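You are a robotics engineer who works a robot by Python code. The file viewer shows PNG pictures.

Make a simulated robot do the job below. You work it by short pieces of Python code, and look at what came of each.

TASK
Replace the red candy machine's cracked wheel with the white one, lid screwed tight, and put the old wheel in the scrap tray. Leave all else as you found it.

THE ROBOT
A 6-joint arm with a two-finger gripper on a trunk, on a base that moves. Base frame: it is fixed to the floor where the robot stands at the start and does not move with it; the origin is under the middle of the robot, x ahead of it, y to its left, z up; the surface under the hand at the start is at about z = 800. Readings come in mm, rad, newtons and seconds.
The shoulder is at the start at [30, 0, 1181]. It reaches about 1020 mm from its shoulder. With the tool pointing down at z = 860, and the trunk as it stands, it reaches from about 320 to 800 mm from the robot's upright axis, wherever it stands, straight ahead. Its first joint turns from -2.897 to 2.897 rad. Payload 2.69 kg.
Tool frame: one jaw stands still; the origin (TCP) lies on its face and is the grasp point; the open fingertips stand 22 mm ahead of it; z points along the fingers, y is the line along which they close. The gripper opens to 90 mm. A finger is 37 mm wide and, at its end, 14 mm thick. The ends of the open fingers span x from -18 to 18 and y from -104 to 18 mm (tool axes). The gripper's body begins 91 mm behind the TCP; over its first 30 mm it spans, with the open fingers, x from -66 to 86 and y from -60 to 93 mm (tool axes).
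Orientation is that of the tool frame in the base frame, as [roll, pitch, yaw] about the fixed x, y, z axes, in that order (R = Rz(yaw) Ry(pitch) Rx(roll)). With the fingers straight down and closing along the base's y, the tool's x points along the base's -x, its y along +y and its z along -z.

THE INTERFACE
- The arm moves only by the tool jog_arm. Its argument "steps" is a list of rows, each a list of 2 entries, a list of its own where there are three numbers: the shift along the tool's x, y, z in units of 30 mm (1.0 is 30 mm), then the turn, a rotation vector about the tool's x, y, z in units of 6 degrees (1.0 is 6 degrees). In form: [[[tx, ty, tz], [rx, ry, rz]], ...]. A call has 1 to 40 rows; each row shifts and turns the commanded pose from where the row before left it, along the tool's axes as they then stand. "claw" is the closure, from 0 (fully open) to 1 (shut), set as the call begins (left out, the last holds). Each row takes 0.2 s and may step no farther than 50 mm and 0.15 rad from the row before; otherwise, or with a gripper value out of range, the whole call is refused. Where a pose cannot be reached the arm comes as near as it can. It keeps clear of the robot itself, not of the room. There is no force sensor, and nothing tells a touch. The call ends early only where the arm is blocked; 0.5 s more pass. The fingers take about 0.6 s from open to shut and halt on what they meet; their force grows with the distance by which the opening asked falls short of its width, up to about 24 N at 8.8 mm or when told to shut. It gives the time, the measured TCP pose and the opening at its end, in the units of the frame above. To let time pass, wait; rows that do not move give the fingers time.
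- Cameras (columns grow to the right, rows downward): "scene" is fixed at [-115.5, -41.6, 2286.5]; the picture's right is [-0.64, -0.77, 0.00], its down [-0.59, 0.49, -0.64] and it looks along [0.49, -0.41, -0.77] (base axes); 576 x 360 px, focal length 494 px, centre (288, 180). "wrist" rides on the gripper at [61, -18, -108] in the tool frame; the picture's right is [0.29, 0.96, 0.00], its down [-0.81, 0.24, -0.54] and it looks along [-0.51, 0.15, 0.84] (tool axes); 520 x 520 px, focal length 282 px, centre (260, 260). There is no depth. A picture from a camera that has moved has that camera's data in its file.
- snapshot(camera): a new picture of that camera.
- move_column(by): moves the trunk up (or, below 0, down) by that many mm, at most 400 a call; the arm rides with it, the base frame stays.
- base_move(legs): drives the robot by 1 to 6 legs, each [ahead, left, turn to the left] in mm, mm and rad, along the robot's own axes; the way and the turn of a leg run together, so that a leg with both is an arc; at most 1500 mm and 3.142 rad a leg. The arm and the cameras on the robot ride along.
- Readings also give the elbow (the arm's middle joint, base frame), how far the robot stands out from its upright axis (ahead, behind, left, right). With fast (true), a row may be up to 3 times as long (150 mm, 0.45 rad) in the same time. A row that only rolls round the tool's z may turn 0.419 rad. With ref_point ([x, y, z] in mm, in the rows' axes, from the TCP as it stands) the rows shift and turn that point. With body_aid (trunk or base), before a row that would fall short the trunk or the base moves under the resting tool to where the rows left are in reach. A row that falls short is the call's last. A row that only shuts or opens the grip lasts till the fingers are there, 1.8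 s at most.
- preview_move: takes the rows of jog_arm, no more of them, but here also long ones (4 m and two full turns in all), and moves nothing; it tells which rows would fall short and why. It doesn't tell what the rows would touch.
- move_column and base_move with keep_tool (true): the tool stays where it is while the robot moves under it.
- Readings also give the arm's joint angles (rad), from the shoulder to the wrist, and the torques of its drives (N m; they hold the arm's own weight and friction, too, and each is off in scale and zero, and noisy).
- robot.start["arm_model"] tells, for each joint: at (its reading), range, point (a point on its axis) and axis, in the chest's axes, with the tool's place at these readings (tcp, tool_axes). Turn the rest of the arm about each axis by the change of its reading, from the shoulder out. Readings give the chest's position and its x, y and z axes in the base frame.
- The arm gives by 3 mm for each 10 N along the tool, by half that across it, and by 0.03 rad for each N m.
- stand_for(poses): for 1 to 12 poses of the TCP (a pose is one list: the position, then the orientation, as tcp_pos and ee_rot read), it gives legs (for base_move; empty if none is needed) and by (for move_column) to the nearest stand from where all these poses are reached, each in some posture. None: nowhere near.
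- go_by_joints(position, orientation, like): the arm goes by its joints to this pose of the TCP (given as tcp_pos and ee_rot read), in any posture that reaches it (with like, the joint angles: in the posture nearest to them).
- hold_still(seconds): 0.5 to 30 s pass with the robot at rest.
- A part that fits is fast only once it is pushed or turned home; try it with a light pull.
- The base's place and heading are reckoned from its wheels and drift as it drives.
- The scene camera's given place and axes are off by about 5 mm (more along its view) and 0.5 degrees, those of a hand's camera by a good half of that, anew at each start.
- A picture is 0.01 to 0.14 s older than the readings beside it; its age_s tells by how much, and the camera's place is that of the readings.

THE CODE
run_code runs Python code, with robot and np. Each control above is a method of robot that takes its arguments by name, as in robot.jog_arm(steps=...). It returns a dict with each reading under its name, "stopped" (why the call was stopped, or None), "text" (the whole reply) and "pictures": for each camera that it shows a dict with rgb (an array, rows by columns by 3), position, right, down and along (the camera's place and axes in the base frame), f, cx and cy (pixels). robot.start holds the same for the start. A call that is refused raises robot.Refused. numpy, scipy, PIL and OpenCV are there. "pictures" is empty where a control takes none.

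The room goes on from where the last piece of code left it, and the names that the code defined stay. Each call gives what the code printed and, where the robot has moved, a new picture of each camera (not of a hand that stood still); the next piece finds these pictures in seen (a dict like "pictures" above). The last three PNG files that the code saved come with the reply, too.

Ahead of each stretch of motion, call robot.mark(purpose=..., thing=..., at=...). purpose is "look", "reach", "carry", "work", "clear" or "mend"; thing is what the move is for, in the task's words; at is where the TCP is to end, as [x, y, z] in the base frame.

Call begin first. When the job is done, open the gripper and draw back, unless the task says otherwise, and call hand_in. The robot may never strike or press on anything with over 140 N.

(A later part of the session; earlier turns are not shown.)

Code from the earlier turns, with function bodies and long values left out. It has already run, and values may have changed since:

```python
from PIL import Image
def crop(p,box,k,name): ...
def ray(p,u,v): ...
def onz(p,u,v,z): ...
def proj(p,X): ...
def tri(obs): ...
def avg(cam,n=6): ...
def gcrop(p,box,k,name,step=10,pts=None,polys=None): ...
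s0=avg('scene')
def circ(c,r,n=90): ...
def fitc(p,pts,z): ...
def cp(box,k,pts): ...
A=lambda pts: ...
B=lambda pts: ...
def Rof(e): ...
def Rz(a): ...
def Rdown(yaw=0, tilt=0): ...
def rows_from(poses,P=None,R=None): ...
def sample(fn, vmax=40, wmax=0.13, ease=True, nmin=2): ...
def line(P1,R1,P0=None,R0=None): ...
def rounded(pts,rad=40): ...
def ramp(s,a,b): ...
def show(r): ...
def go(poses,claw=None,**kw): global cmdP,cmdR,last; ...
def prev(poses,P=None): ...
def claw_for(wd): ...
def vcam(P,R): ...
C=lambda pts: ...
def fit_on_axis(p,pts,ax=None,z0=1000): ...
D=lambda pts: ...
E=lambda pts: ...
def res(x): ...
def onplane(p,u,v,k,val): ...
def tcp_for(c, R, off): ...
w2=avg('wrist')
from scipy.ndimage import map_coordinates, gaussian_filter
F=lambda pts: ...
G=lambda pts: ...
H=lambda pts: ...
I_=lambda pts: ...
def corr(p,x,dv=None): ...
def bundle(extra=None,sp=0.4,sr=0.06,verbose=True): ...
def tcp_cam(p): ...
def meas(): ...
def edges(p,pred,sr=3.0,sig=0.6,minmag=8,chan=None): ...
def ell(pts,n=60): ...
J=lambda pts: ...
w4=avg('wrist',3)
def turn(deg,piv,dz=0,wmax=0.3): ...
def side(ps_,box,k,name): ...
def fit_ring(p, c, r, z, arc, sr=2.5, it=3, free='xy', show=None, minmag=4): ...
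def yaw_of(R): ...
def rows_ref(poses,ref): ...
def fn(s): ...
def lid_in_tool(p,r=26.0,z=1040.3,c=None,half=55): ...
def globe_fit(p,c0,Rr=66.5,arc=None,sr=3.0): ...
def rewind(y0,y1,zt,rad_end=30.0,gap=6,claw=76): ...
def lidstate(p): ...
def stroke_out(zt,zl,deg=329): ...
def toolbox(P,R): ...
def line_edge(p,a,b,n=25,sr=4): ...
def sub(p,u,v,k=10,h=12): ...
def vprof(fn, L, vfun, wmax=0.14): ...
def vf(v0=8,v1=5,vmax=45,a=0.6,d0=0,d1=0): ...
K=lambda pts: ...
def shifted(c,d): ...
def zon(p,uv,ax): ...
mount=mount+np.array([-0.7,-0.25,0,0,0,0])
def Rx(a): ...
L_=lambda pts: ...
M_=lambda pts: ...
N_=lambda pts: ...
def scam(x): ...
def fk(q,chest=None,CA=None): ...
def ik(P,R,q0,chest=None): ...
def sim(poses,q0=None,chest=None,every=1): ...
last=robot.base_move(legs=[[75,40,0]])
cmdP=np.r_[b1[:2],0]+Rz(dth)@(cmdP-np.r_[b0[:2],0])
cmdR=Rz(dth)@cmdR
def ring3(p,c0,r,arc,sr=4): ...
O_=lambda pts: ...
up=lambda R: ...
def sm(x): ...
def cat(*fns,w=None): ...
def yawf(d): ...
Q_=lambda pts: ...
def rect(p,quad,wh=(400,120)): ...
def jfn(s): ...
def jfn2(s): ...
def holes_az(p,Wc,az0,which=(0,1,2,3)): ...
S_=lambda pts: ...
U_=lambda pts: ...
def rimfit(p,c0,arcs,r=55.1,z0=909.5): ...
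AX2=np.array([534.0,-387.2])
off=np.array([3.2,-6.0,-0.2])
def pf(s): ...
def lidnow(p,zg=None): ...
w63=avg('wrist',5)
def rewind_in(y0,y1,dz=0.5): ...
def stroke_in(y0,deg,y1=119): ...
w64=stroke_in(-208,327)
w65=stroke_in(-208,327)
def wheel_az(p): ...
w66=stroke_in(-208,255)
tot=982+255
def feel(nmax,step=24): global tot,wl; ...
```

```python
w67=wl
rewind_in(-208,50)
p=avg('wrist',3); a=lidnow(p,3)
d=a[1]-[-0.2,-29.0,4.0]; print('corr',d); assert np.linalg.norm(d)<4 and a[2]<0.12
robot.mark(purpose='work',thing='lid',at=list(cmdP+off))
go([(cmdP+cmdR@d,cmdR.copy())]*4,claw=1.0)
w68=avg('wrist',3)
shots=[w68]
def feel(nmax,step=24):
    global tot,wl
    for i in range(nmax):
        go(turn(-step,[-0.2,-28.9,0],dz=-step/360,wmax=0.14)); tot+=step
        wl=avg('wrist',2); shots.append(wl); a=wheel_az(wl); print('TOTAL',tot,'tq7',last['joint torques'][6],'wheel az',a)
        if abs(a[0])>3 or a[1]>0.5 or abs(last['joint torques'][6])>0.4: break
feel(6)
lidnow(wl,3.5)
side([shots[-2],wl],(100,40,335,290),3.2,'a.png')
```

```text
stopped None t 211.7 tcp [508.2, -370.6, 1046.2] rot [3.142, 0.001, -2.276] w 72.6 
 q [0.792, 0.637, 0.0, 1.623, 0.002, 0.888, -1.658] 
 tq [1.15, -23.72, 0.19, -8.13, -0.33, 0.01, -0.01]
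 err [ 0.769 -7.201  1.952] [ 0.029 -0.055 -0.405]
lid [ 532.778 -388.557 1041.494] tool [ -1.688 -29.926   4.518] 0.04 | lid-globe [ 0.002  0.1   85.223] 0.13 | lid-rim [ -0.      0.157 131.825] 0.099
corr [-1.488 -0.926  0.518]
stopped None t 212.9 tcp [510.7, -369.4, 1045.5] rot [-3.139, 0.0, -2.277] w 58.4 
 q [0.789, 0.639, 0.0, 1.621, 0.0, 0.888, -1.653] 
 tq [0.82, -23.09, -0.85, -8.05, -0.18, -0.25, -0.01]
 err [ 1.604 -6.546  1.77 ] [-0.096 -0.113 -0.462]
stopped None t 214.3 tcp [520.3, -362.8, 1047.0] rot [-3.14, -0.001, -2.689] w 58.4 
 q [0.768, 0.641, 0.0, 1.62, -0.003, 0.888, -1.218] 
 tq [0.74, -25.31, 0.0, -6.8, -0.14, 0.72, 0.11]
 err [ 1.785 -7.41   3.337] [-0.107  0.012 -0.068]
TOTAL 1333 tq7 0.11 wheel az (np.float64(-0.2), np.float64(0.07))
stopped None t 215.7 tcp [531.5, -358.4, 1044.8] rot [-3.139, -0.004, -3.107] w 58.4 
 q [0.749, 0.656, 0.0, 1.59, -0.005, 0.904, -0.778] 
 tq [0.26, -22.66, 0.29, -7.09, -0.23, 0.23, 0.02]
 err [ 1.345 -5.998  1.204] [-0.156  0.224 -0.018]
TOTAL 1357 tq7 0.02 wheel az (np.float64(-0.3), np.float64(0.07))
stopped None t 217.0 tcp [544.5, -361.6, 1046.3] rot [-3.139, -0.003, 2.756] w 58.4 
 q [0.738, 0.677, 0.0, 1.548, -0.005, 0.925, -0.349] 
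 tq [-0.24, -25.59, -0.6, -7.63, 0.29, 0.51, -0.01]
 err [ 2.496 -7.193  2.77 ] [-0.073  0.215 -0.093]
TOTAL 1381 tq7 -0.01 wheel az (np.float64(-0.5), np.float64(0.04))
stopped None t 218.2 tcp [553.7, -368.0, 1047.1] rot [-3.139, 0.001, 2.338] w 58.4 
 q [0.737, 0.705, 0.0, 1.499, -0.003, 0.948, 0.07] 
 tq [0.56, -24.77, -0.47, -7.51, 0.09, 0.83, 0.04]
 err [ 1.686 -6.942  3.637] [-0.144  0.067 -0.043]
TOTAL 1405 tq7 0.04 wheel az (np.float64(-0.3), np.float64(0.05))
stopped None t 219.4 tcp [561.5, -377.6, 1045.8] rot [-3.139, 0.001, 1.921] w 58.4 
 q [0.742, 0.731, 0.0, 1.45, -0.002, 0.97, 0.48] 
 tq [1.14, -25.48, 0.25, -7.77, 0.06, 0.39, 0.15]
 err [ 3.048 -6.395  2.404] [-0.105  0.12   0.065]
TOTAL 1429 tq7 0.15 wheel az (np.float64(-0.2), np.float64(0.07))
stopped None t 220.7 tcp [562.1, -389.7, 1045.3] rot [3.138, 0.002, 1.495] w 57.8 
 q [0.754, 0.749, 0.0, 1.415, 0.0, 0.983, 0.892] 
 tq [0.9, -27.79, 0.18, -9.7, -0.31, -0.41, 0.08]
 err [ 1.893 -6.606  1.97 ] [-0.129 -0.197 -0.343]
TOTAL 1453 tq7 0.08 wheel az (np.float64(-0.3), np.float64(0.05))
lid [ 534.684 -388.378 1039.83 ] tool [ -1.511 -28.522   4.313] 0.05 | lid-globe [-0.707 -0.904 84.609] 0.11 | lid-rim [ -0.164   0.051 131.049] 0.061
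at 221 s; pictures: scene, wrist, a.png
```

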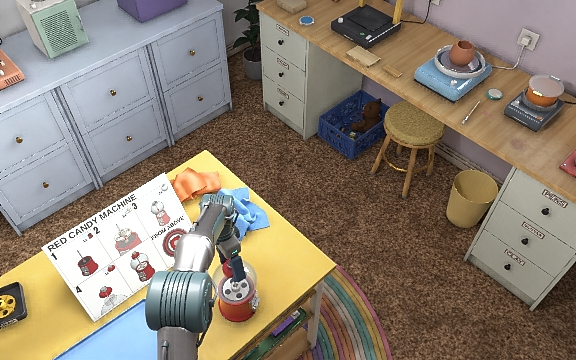

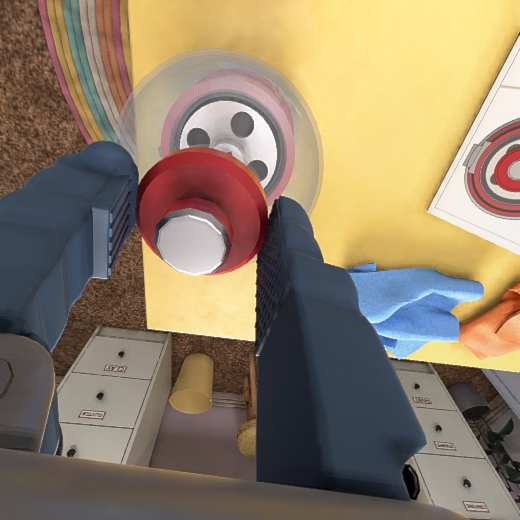

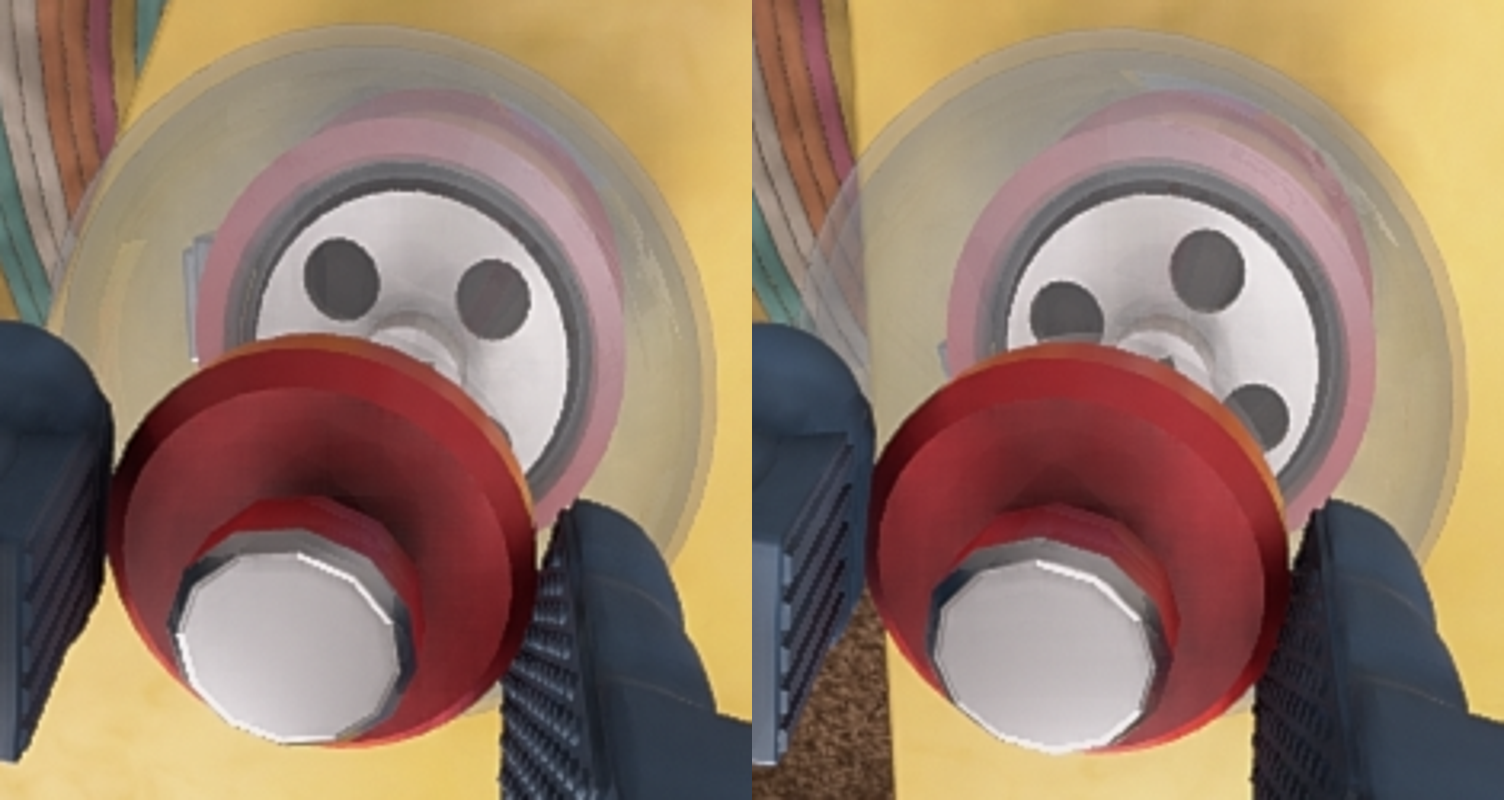

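```python
def knob_phase(p,zt=4.0):
    cc=corr(p,mount); Pt,Rt=tcp_cam(p); az=yaw_of(Rt)+180
    a=ring3(p,Pt+Rt@[-0.6,-28.8,zt],26.0,(az-95,az+95),sr=3.5)[0]
    img=p['rgb'].astype(float); th=np.radians(np.arange(0,360,1.5)); out=[]
    for (z,r0) in ((a[2]+19.4,12.35),(a[2]+17.3,14.6)):
        rr=np.arange(r0-0.8,r0+0.81,0.1)
        Pn=np.stack([a[0]+rr[:,None]*np.cos(th),a[1]+rr[:,None]*np.sin(th),np.full((len(rr),len(th)),z)],-1); uv=proj(cc,Pn)
        v=np.stack([map_coordinates(img[...,k],[uv[...,1]-.5,uv[...,0]-.5],order=3) for k in range(3)],-1)
        gm=np.linalg.norm(np.gradient(v,axis=0),axis=-1)**2; wgt=gm.sum(0); re=(gm*rr[:,None]).sum(0)/wgt
        from scipy.ndimage import uniform_filter1d
        re=re-uniform_filter1d(re,20,mode='wrap'); h=(np.minimum(np.sqrt(wgt),20)*re*np.exp(12j*th)).sum()
        ph=np.degrees(np.angle(h))/12; out.append((round(ph%30,1),round((ph-yaw_of(Rt))%30,1),int(abs(h))))
    return out
for i,p in enumerate(shots): print(1309+24*i,'(world,hand,strength)',[tuple(map(float,q)) for q in knob_phase(p)])
print('1309 before regrip',knob_phase(w67),'\n1237',knob_phase(w66))
ims=[np.array(Image.fromarray(p['rgb']).crop((145,190,240,285)).resize((380,380),Image.BICUBIC)) for p in [w66,w67]+shots[1:]]
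Image.fromarray(np.vstack([np.hstack(ims[:4]),np.hstack(ims[4:])])).save('a.png')
```

```text
1309 (world,hand,strength) [(26.8, 7.4, 79.0), (24.4, 5.0, 417.0)]
1333 (world,hand,strength) [(1.1, 5.2, 134.0), (1.0, 5.2, 525.0)]
1357 (world,hand,strength) [(6.4, 4.6, 194.0), (6.7, 4.9, 456.0)]
1381 (world,hand,strength) [(13.1, 5.3, 286.0), (12.4, 4.6, 443.0)]
1405 (world,hand,strength) [(17.9, 4.1, 251.0), (19.0, 5.2, 428.0)]
1429 (world,hand,strength) [(25.3, 5.1, 290.0), (25.3, 5.1, 334.0)]
1453 (world,hand,strength) [(8.1, 12.5, 221.0), (7.2, 11.6, 307.0)]
1309 before regrip [(np.float64(27.0), np.float64(25.9), 211), (np.float64(27.6), np.float64(26.5), 301)] 
1237 [(np.float64(9.6), np.float64(26.3), 270), (np.float64(9.6), np.float64(26.3), 199)]
at 221 s; pictures: a.png
```

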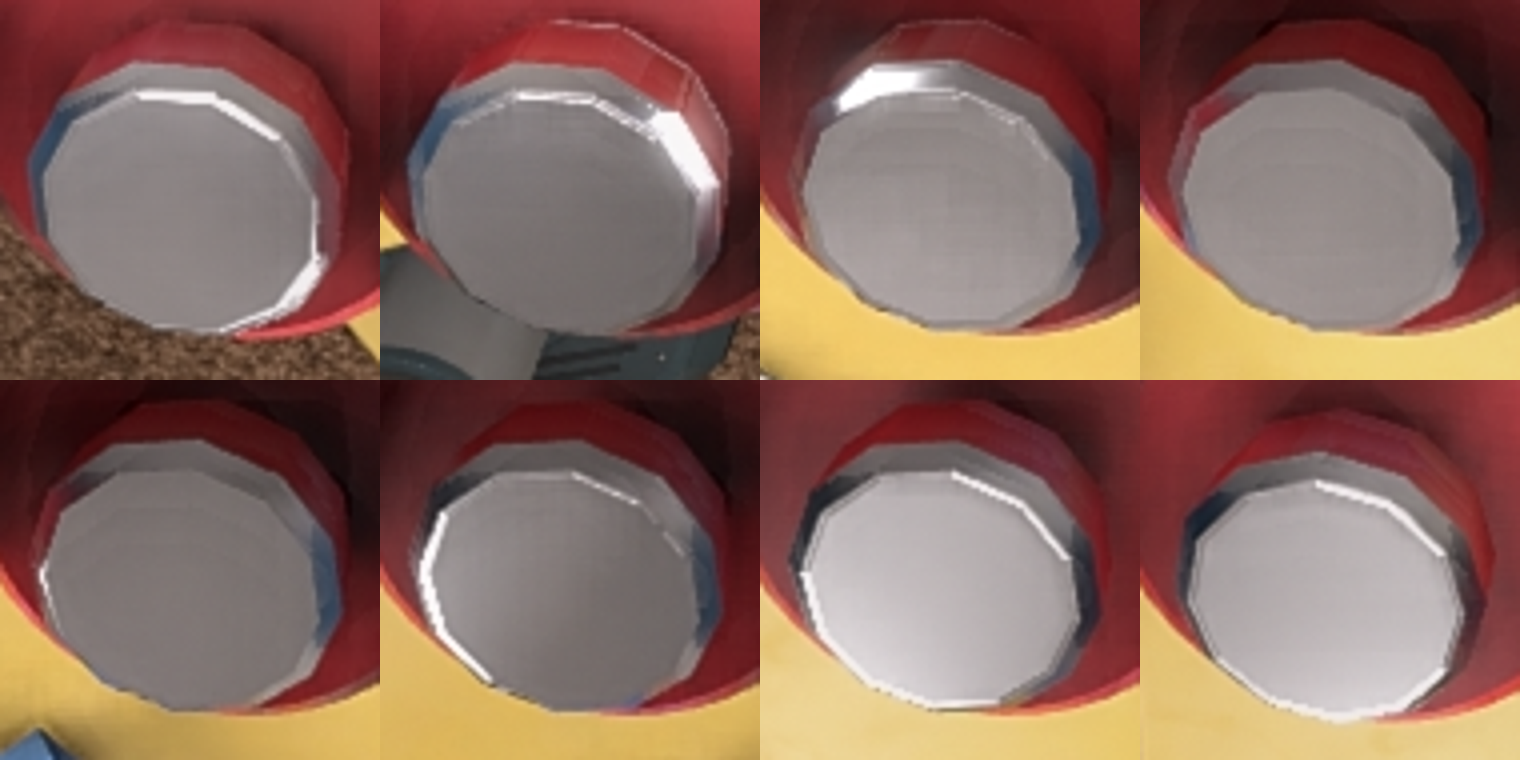

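```python
go(turn(-20,[-1.2,-28.7,0],dz=0,wmax=0.1))
w69=avg('wrist',4); print([tuple(map(float,q)) for q in knob_phase(w69)],'wheel az',wheel_az(w69)); lidnow(w69,4)
side([shots[-1],w69],(100,40,335,290),3.2,'a.png')
```

```text
stopped None t 222.2 tcp [560.0, -398.7, 1045.6] rot [3.137, 0.003, 1.165] w 58.8 
 q [0.766, 0.761, 0.0, 1.391, -0.002, 0.993, 1.213] 
 tq [1.86, -27.52, -0.11, -8.72, 0.04, -0.09, 0.5]
 err [ 1.8   -5.834  2.27 ] [-0.263 -0.172  0.75 ]
[(0.6, 23.9, 259.0), (2.6, 26.0, 347.0)] wheel az (np.float64(-0.9), np.float64(0.06))
lid [ 534.463 -387.705 1039.565] tool [ -1.444 -29.153   4.647] 0.04 | lid-globe [-0.622 -0.897 84.675] 0.08 | lid-rim [  0.133   0.12  130.961] 0.072
at 222 s; pictures: scene, wrist, a.png
```

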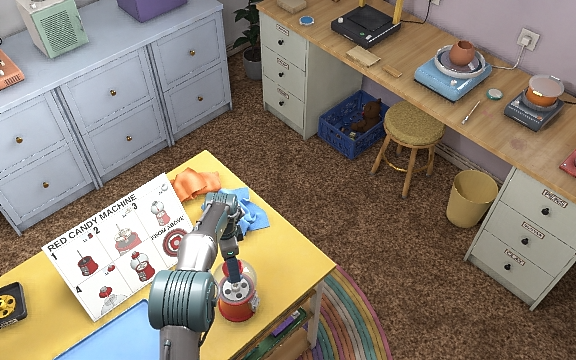

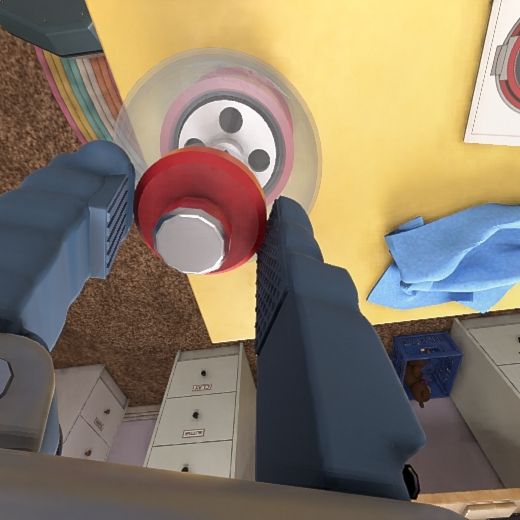

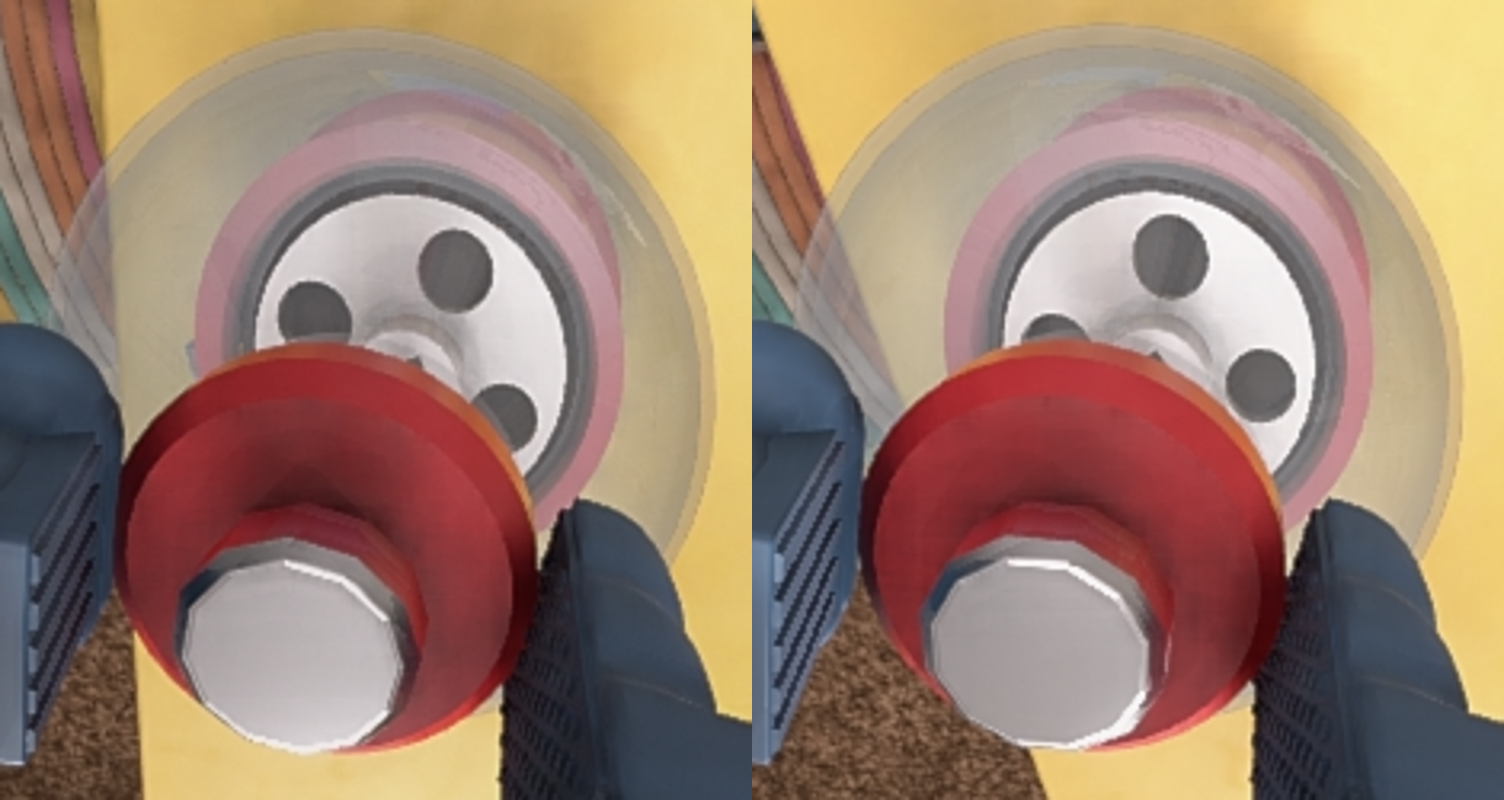

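```python
go(turn(-22,[-1.2,-28.9,0],dz=0,wmax=0.1))
w70=avg('wrist',4); print([tuple(map(float,q)) for q in knob_phase(w70)],'wheel az',wheel_az(w70)); lidnow(w70,4)
print('original',[tuple(map(float,q)) for q in knob_phase(w2,66)] if False else '')
side([w69,w70],(100,40,335,290),3.2,'a.png')
```

```text
stopped None t 223.6 tcp [554.1, -409.1, 1047.0] rot [3.141, -0.002, 0.788] w 57.4 
 q [0.785, 0.766, 0.0, 1.381, 0.003, 1.002, 1.566] 
 tq [2.36, -26.21, -0.53, -8.27, 0.11, -0.03, 0.79]
 err [ 1.85  -6.937  3.67 ] [ 0.056 -0.105  1.149]
[(1.9, 16.7, 299.0), (1.4, 16.2, 415.0)] wheel az (np.float64(-1.0), np.float64(0.08))
lid [ 533.479 -387.664 1040.637] tool [ -0.875 -28.481   5.003] 0.04 | lid-globe [-0.856 -0.878 84.45 ] 0.05 | lid-rim [ -0.072   0.003 130.815] 0.065
original
at 224 s; pictures: scene, wrist, a.png
```

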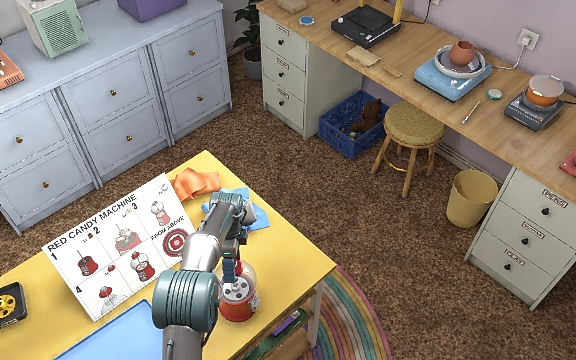

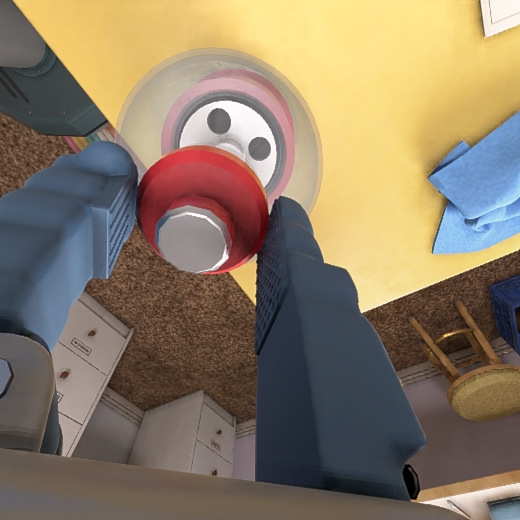

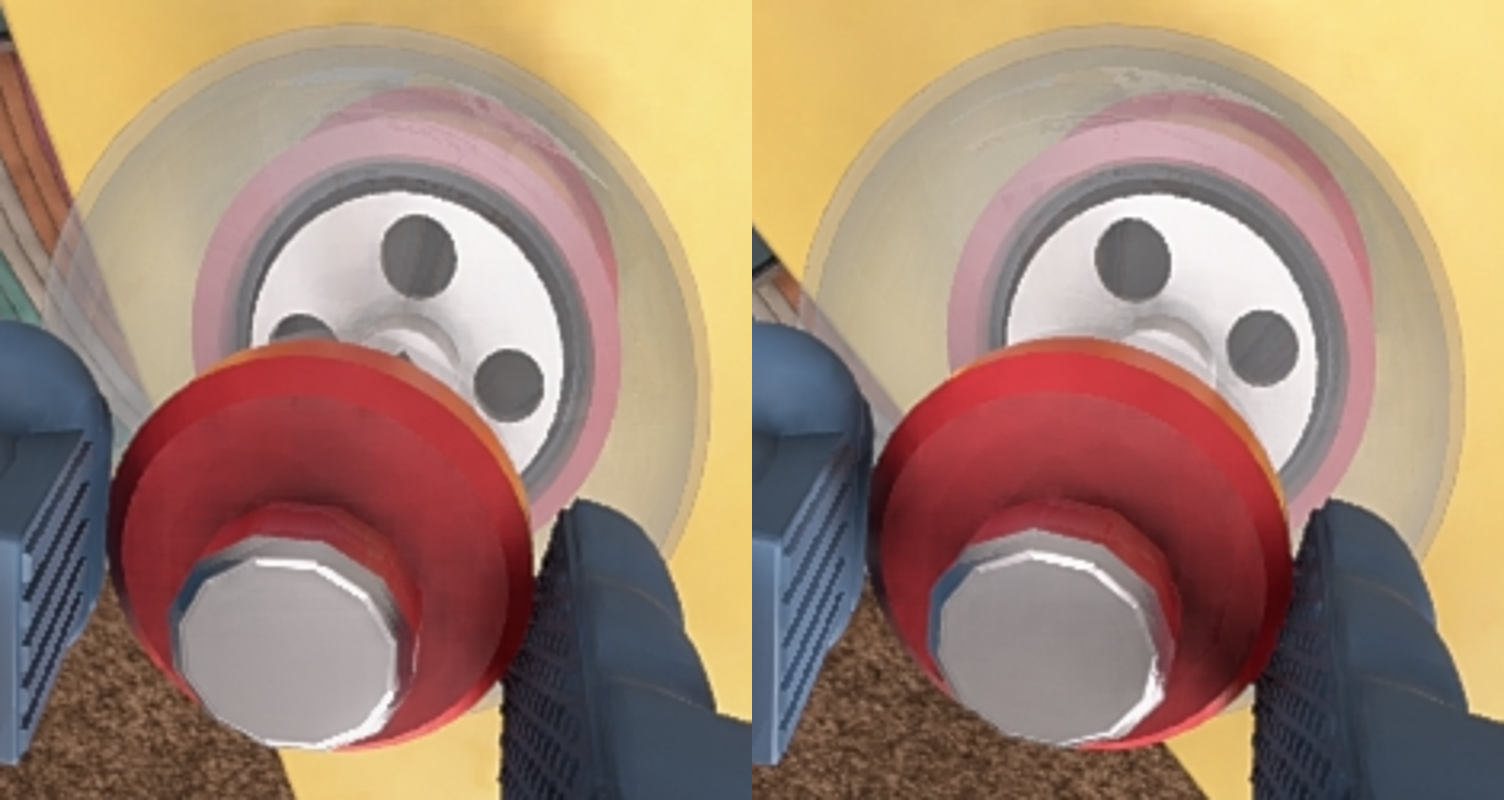

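```python
Pend=np.array([500,-235,1160.])
robot.mark(purpose='clear',thing='lid',at=list(Pend+off))
Rc=cmdR.copy()
go([(cmdP+[0,0,1.5],Rc),(cmdP+[0,0,3],Rc)],claw=0.0)
f=rounded([cmdP,cmdP+Rc@[0,6,0]+[0,0,10],cmdP+Rc@[0,6,0]+[0,0,90],Pend],[4,35])
ps=vprof(lambda s:(f(s),Rc),f.L,vf(v0=7,v1=10,vmax=40))
r=prev(ps); go(ps)
wf=avg('wrist',4); sf=avg('scene',6)
gcrop(sf,(0,140,340,360),3.5,'a.png',step=0)
side([s0,sf],(0,140,340,360),2.2,'b.png')
gcrop(wf,(0,0,520,520),2,'c.png',step=0)
```

```text
stopped None t 224.2 tcp [555.2, -408.5, 1047.8] rot [3.137, -0.003, 0.766] w 89.4 
 q [0.785, 0.763, 0.0, 1.381, 0.005, 1.004, 1.59] 
 tq [1.2, -26.97, 0.71, -8.78, -0.32, 0.17, -0.05]
 err [ 2.95  -6.337  1.47 ] [-0.07  -0.306 -0.112]
every row is in reach
stopped None t 226.7 tcp [504.6, -240.6, 1162.8] rot [3.138, 0.0, 0.763] w 89.4 
 q [0.618, 0.309, 0.0, 1.812, 0.002, 1.025, 1.761] 
 tq [1.28, -17.44, 0.18, -8.95, -0.2, 0.02, -0.06]
 err [ 4.6 -5.6  2.8] [-0.148 -0.143 -0.283]
at 227 s; pictures: scene, wrist, a.png, b.png, c.png
```

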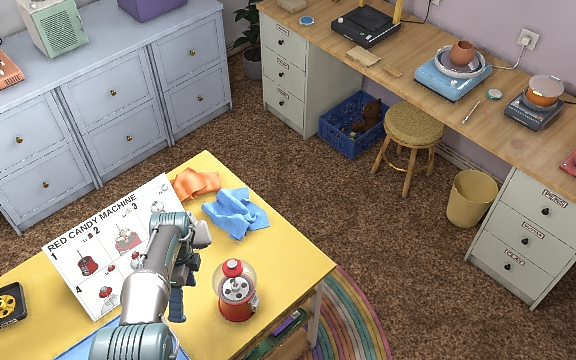

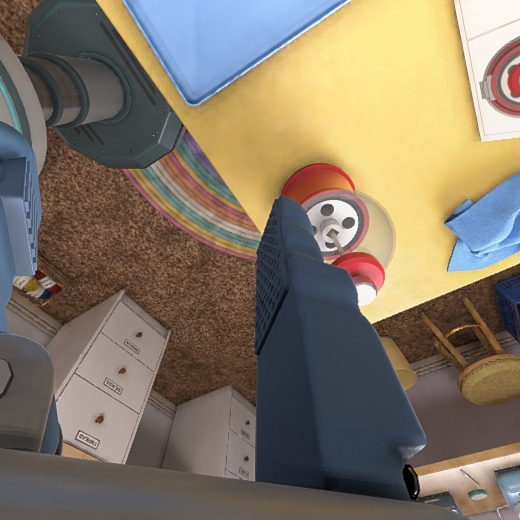

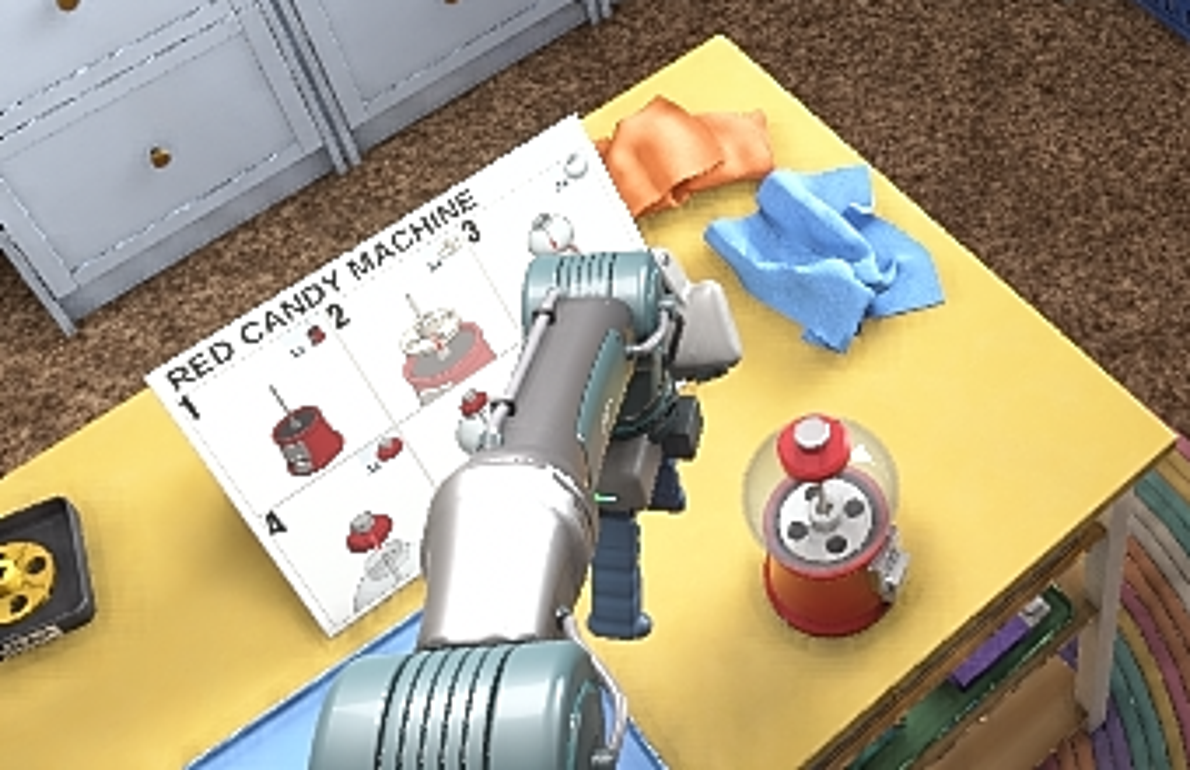

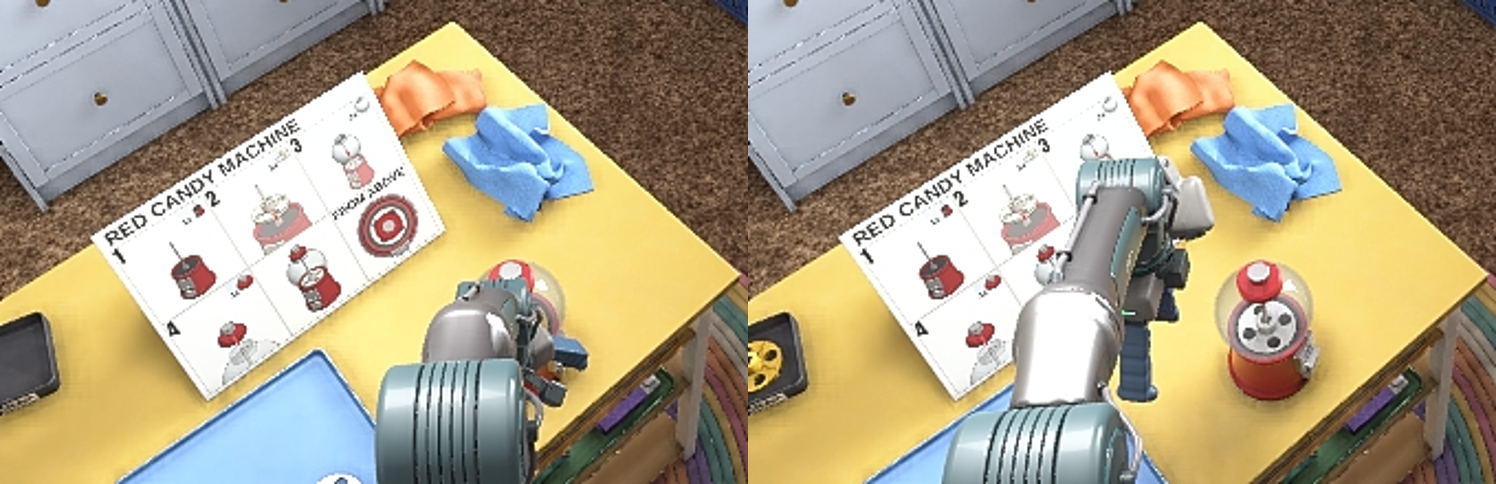

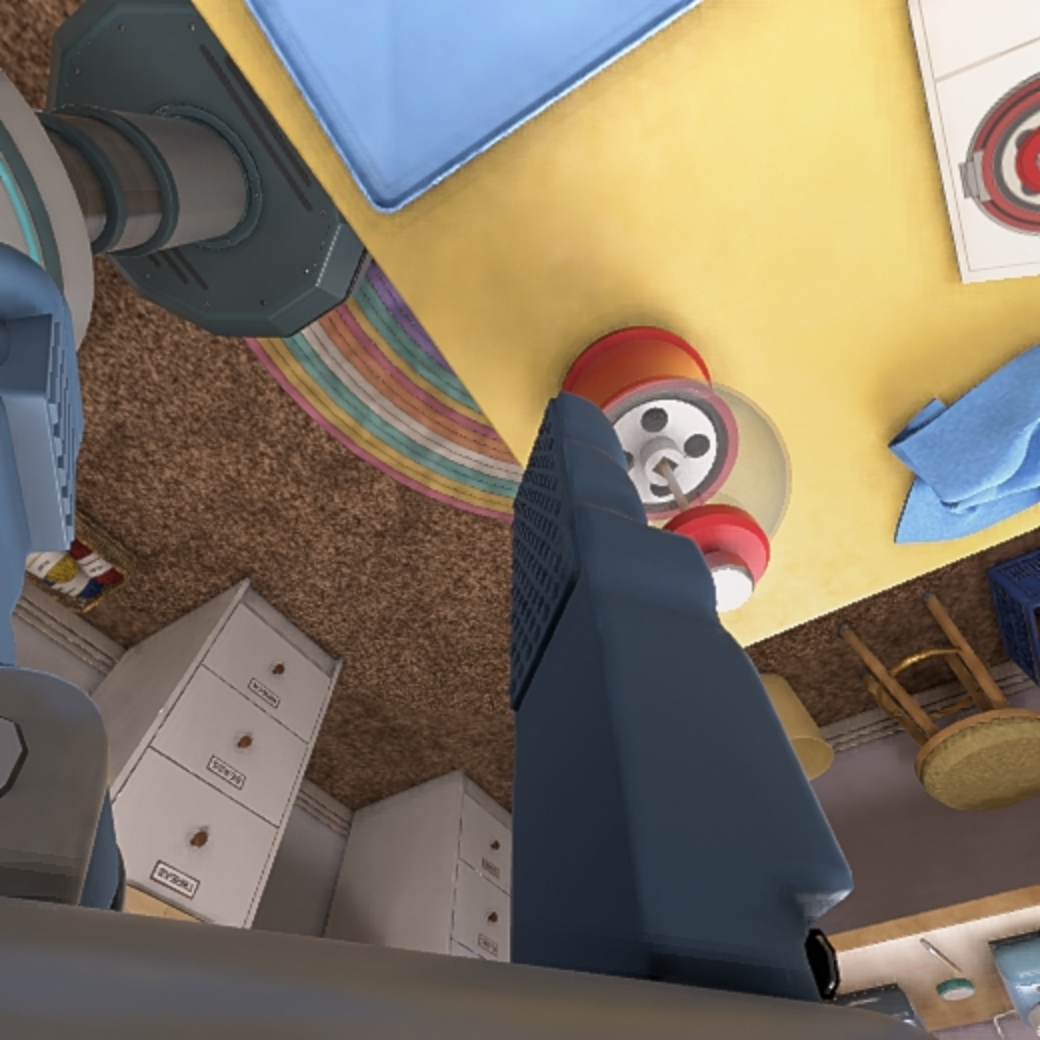

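Request:
hand_in()

```text
Handed in.
```

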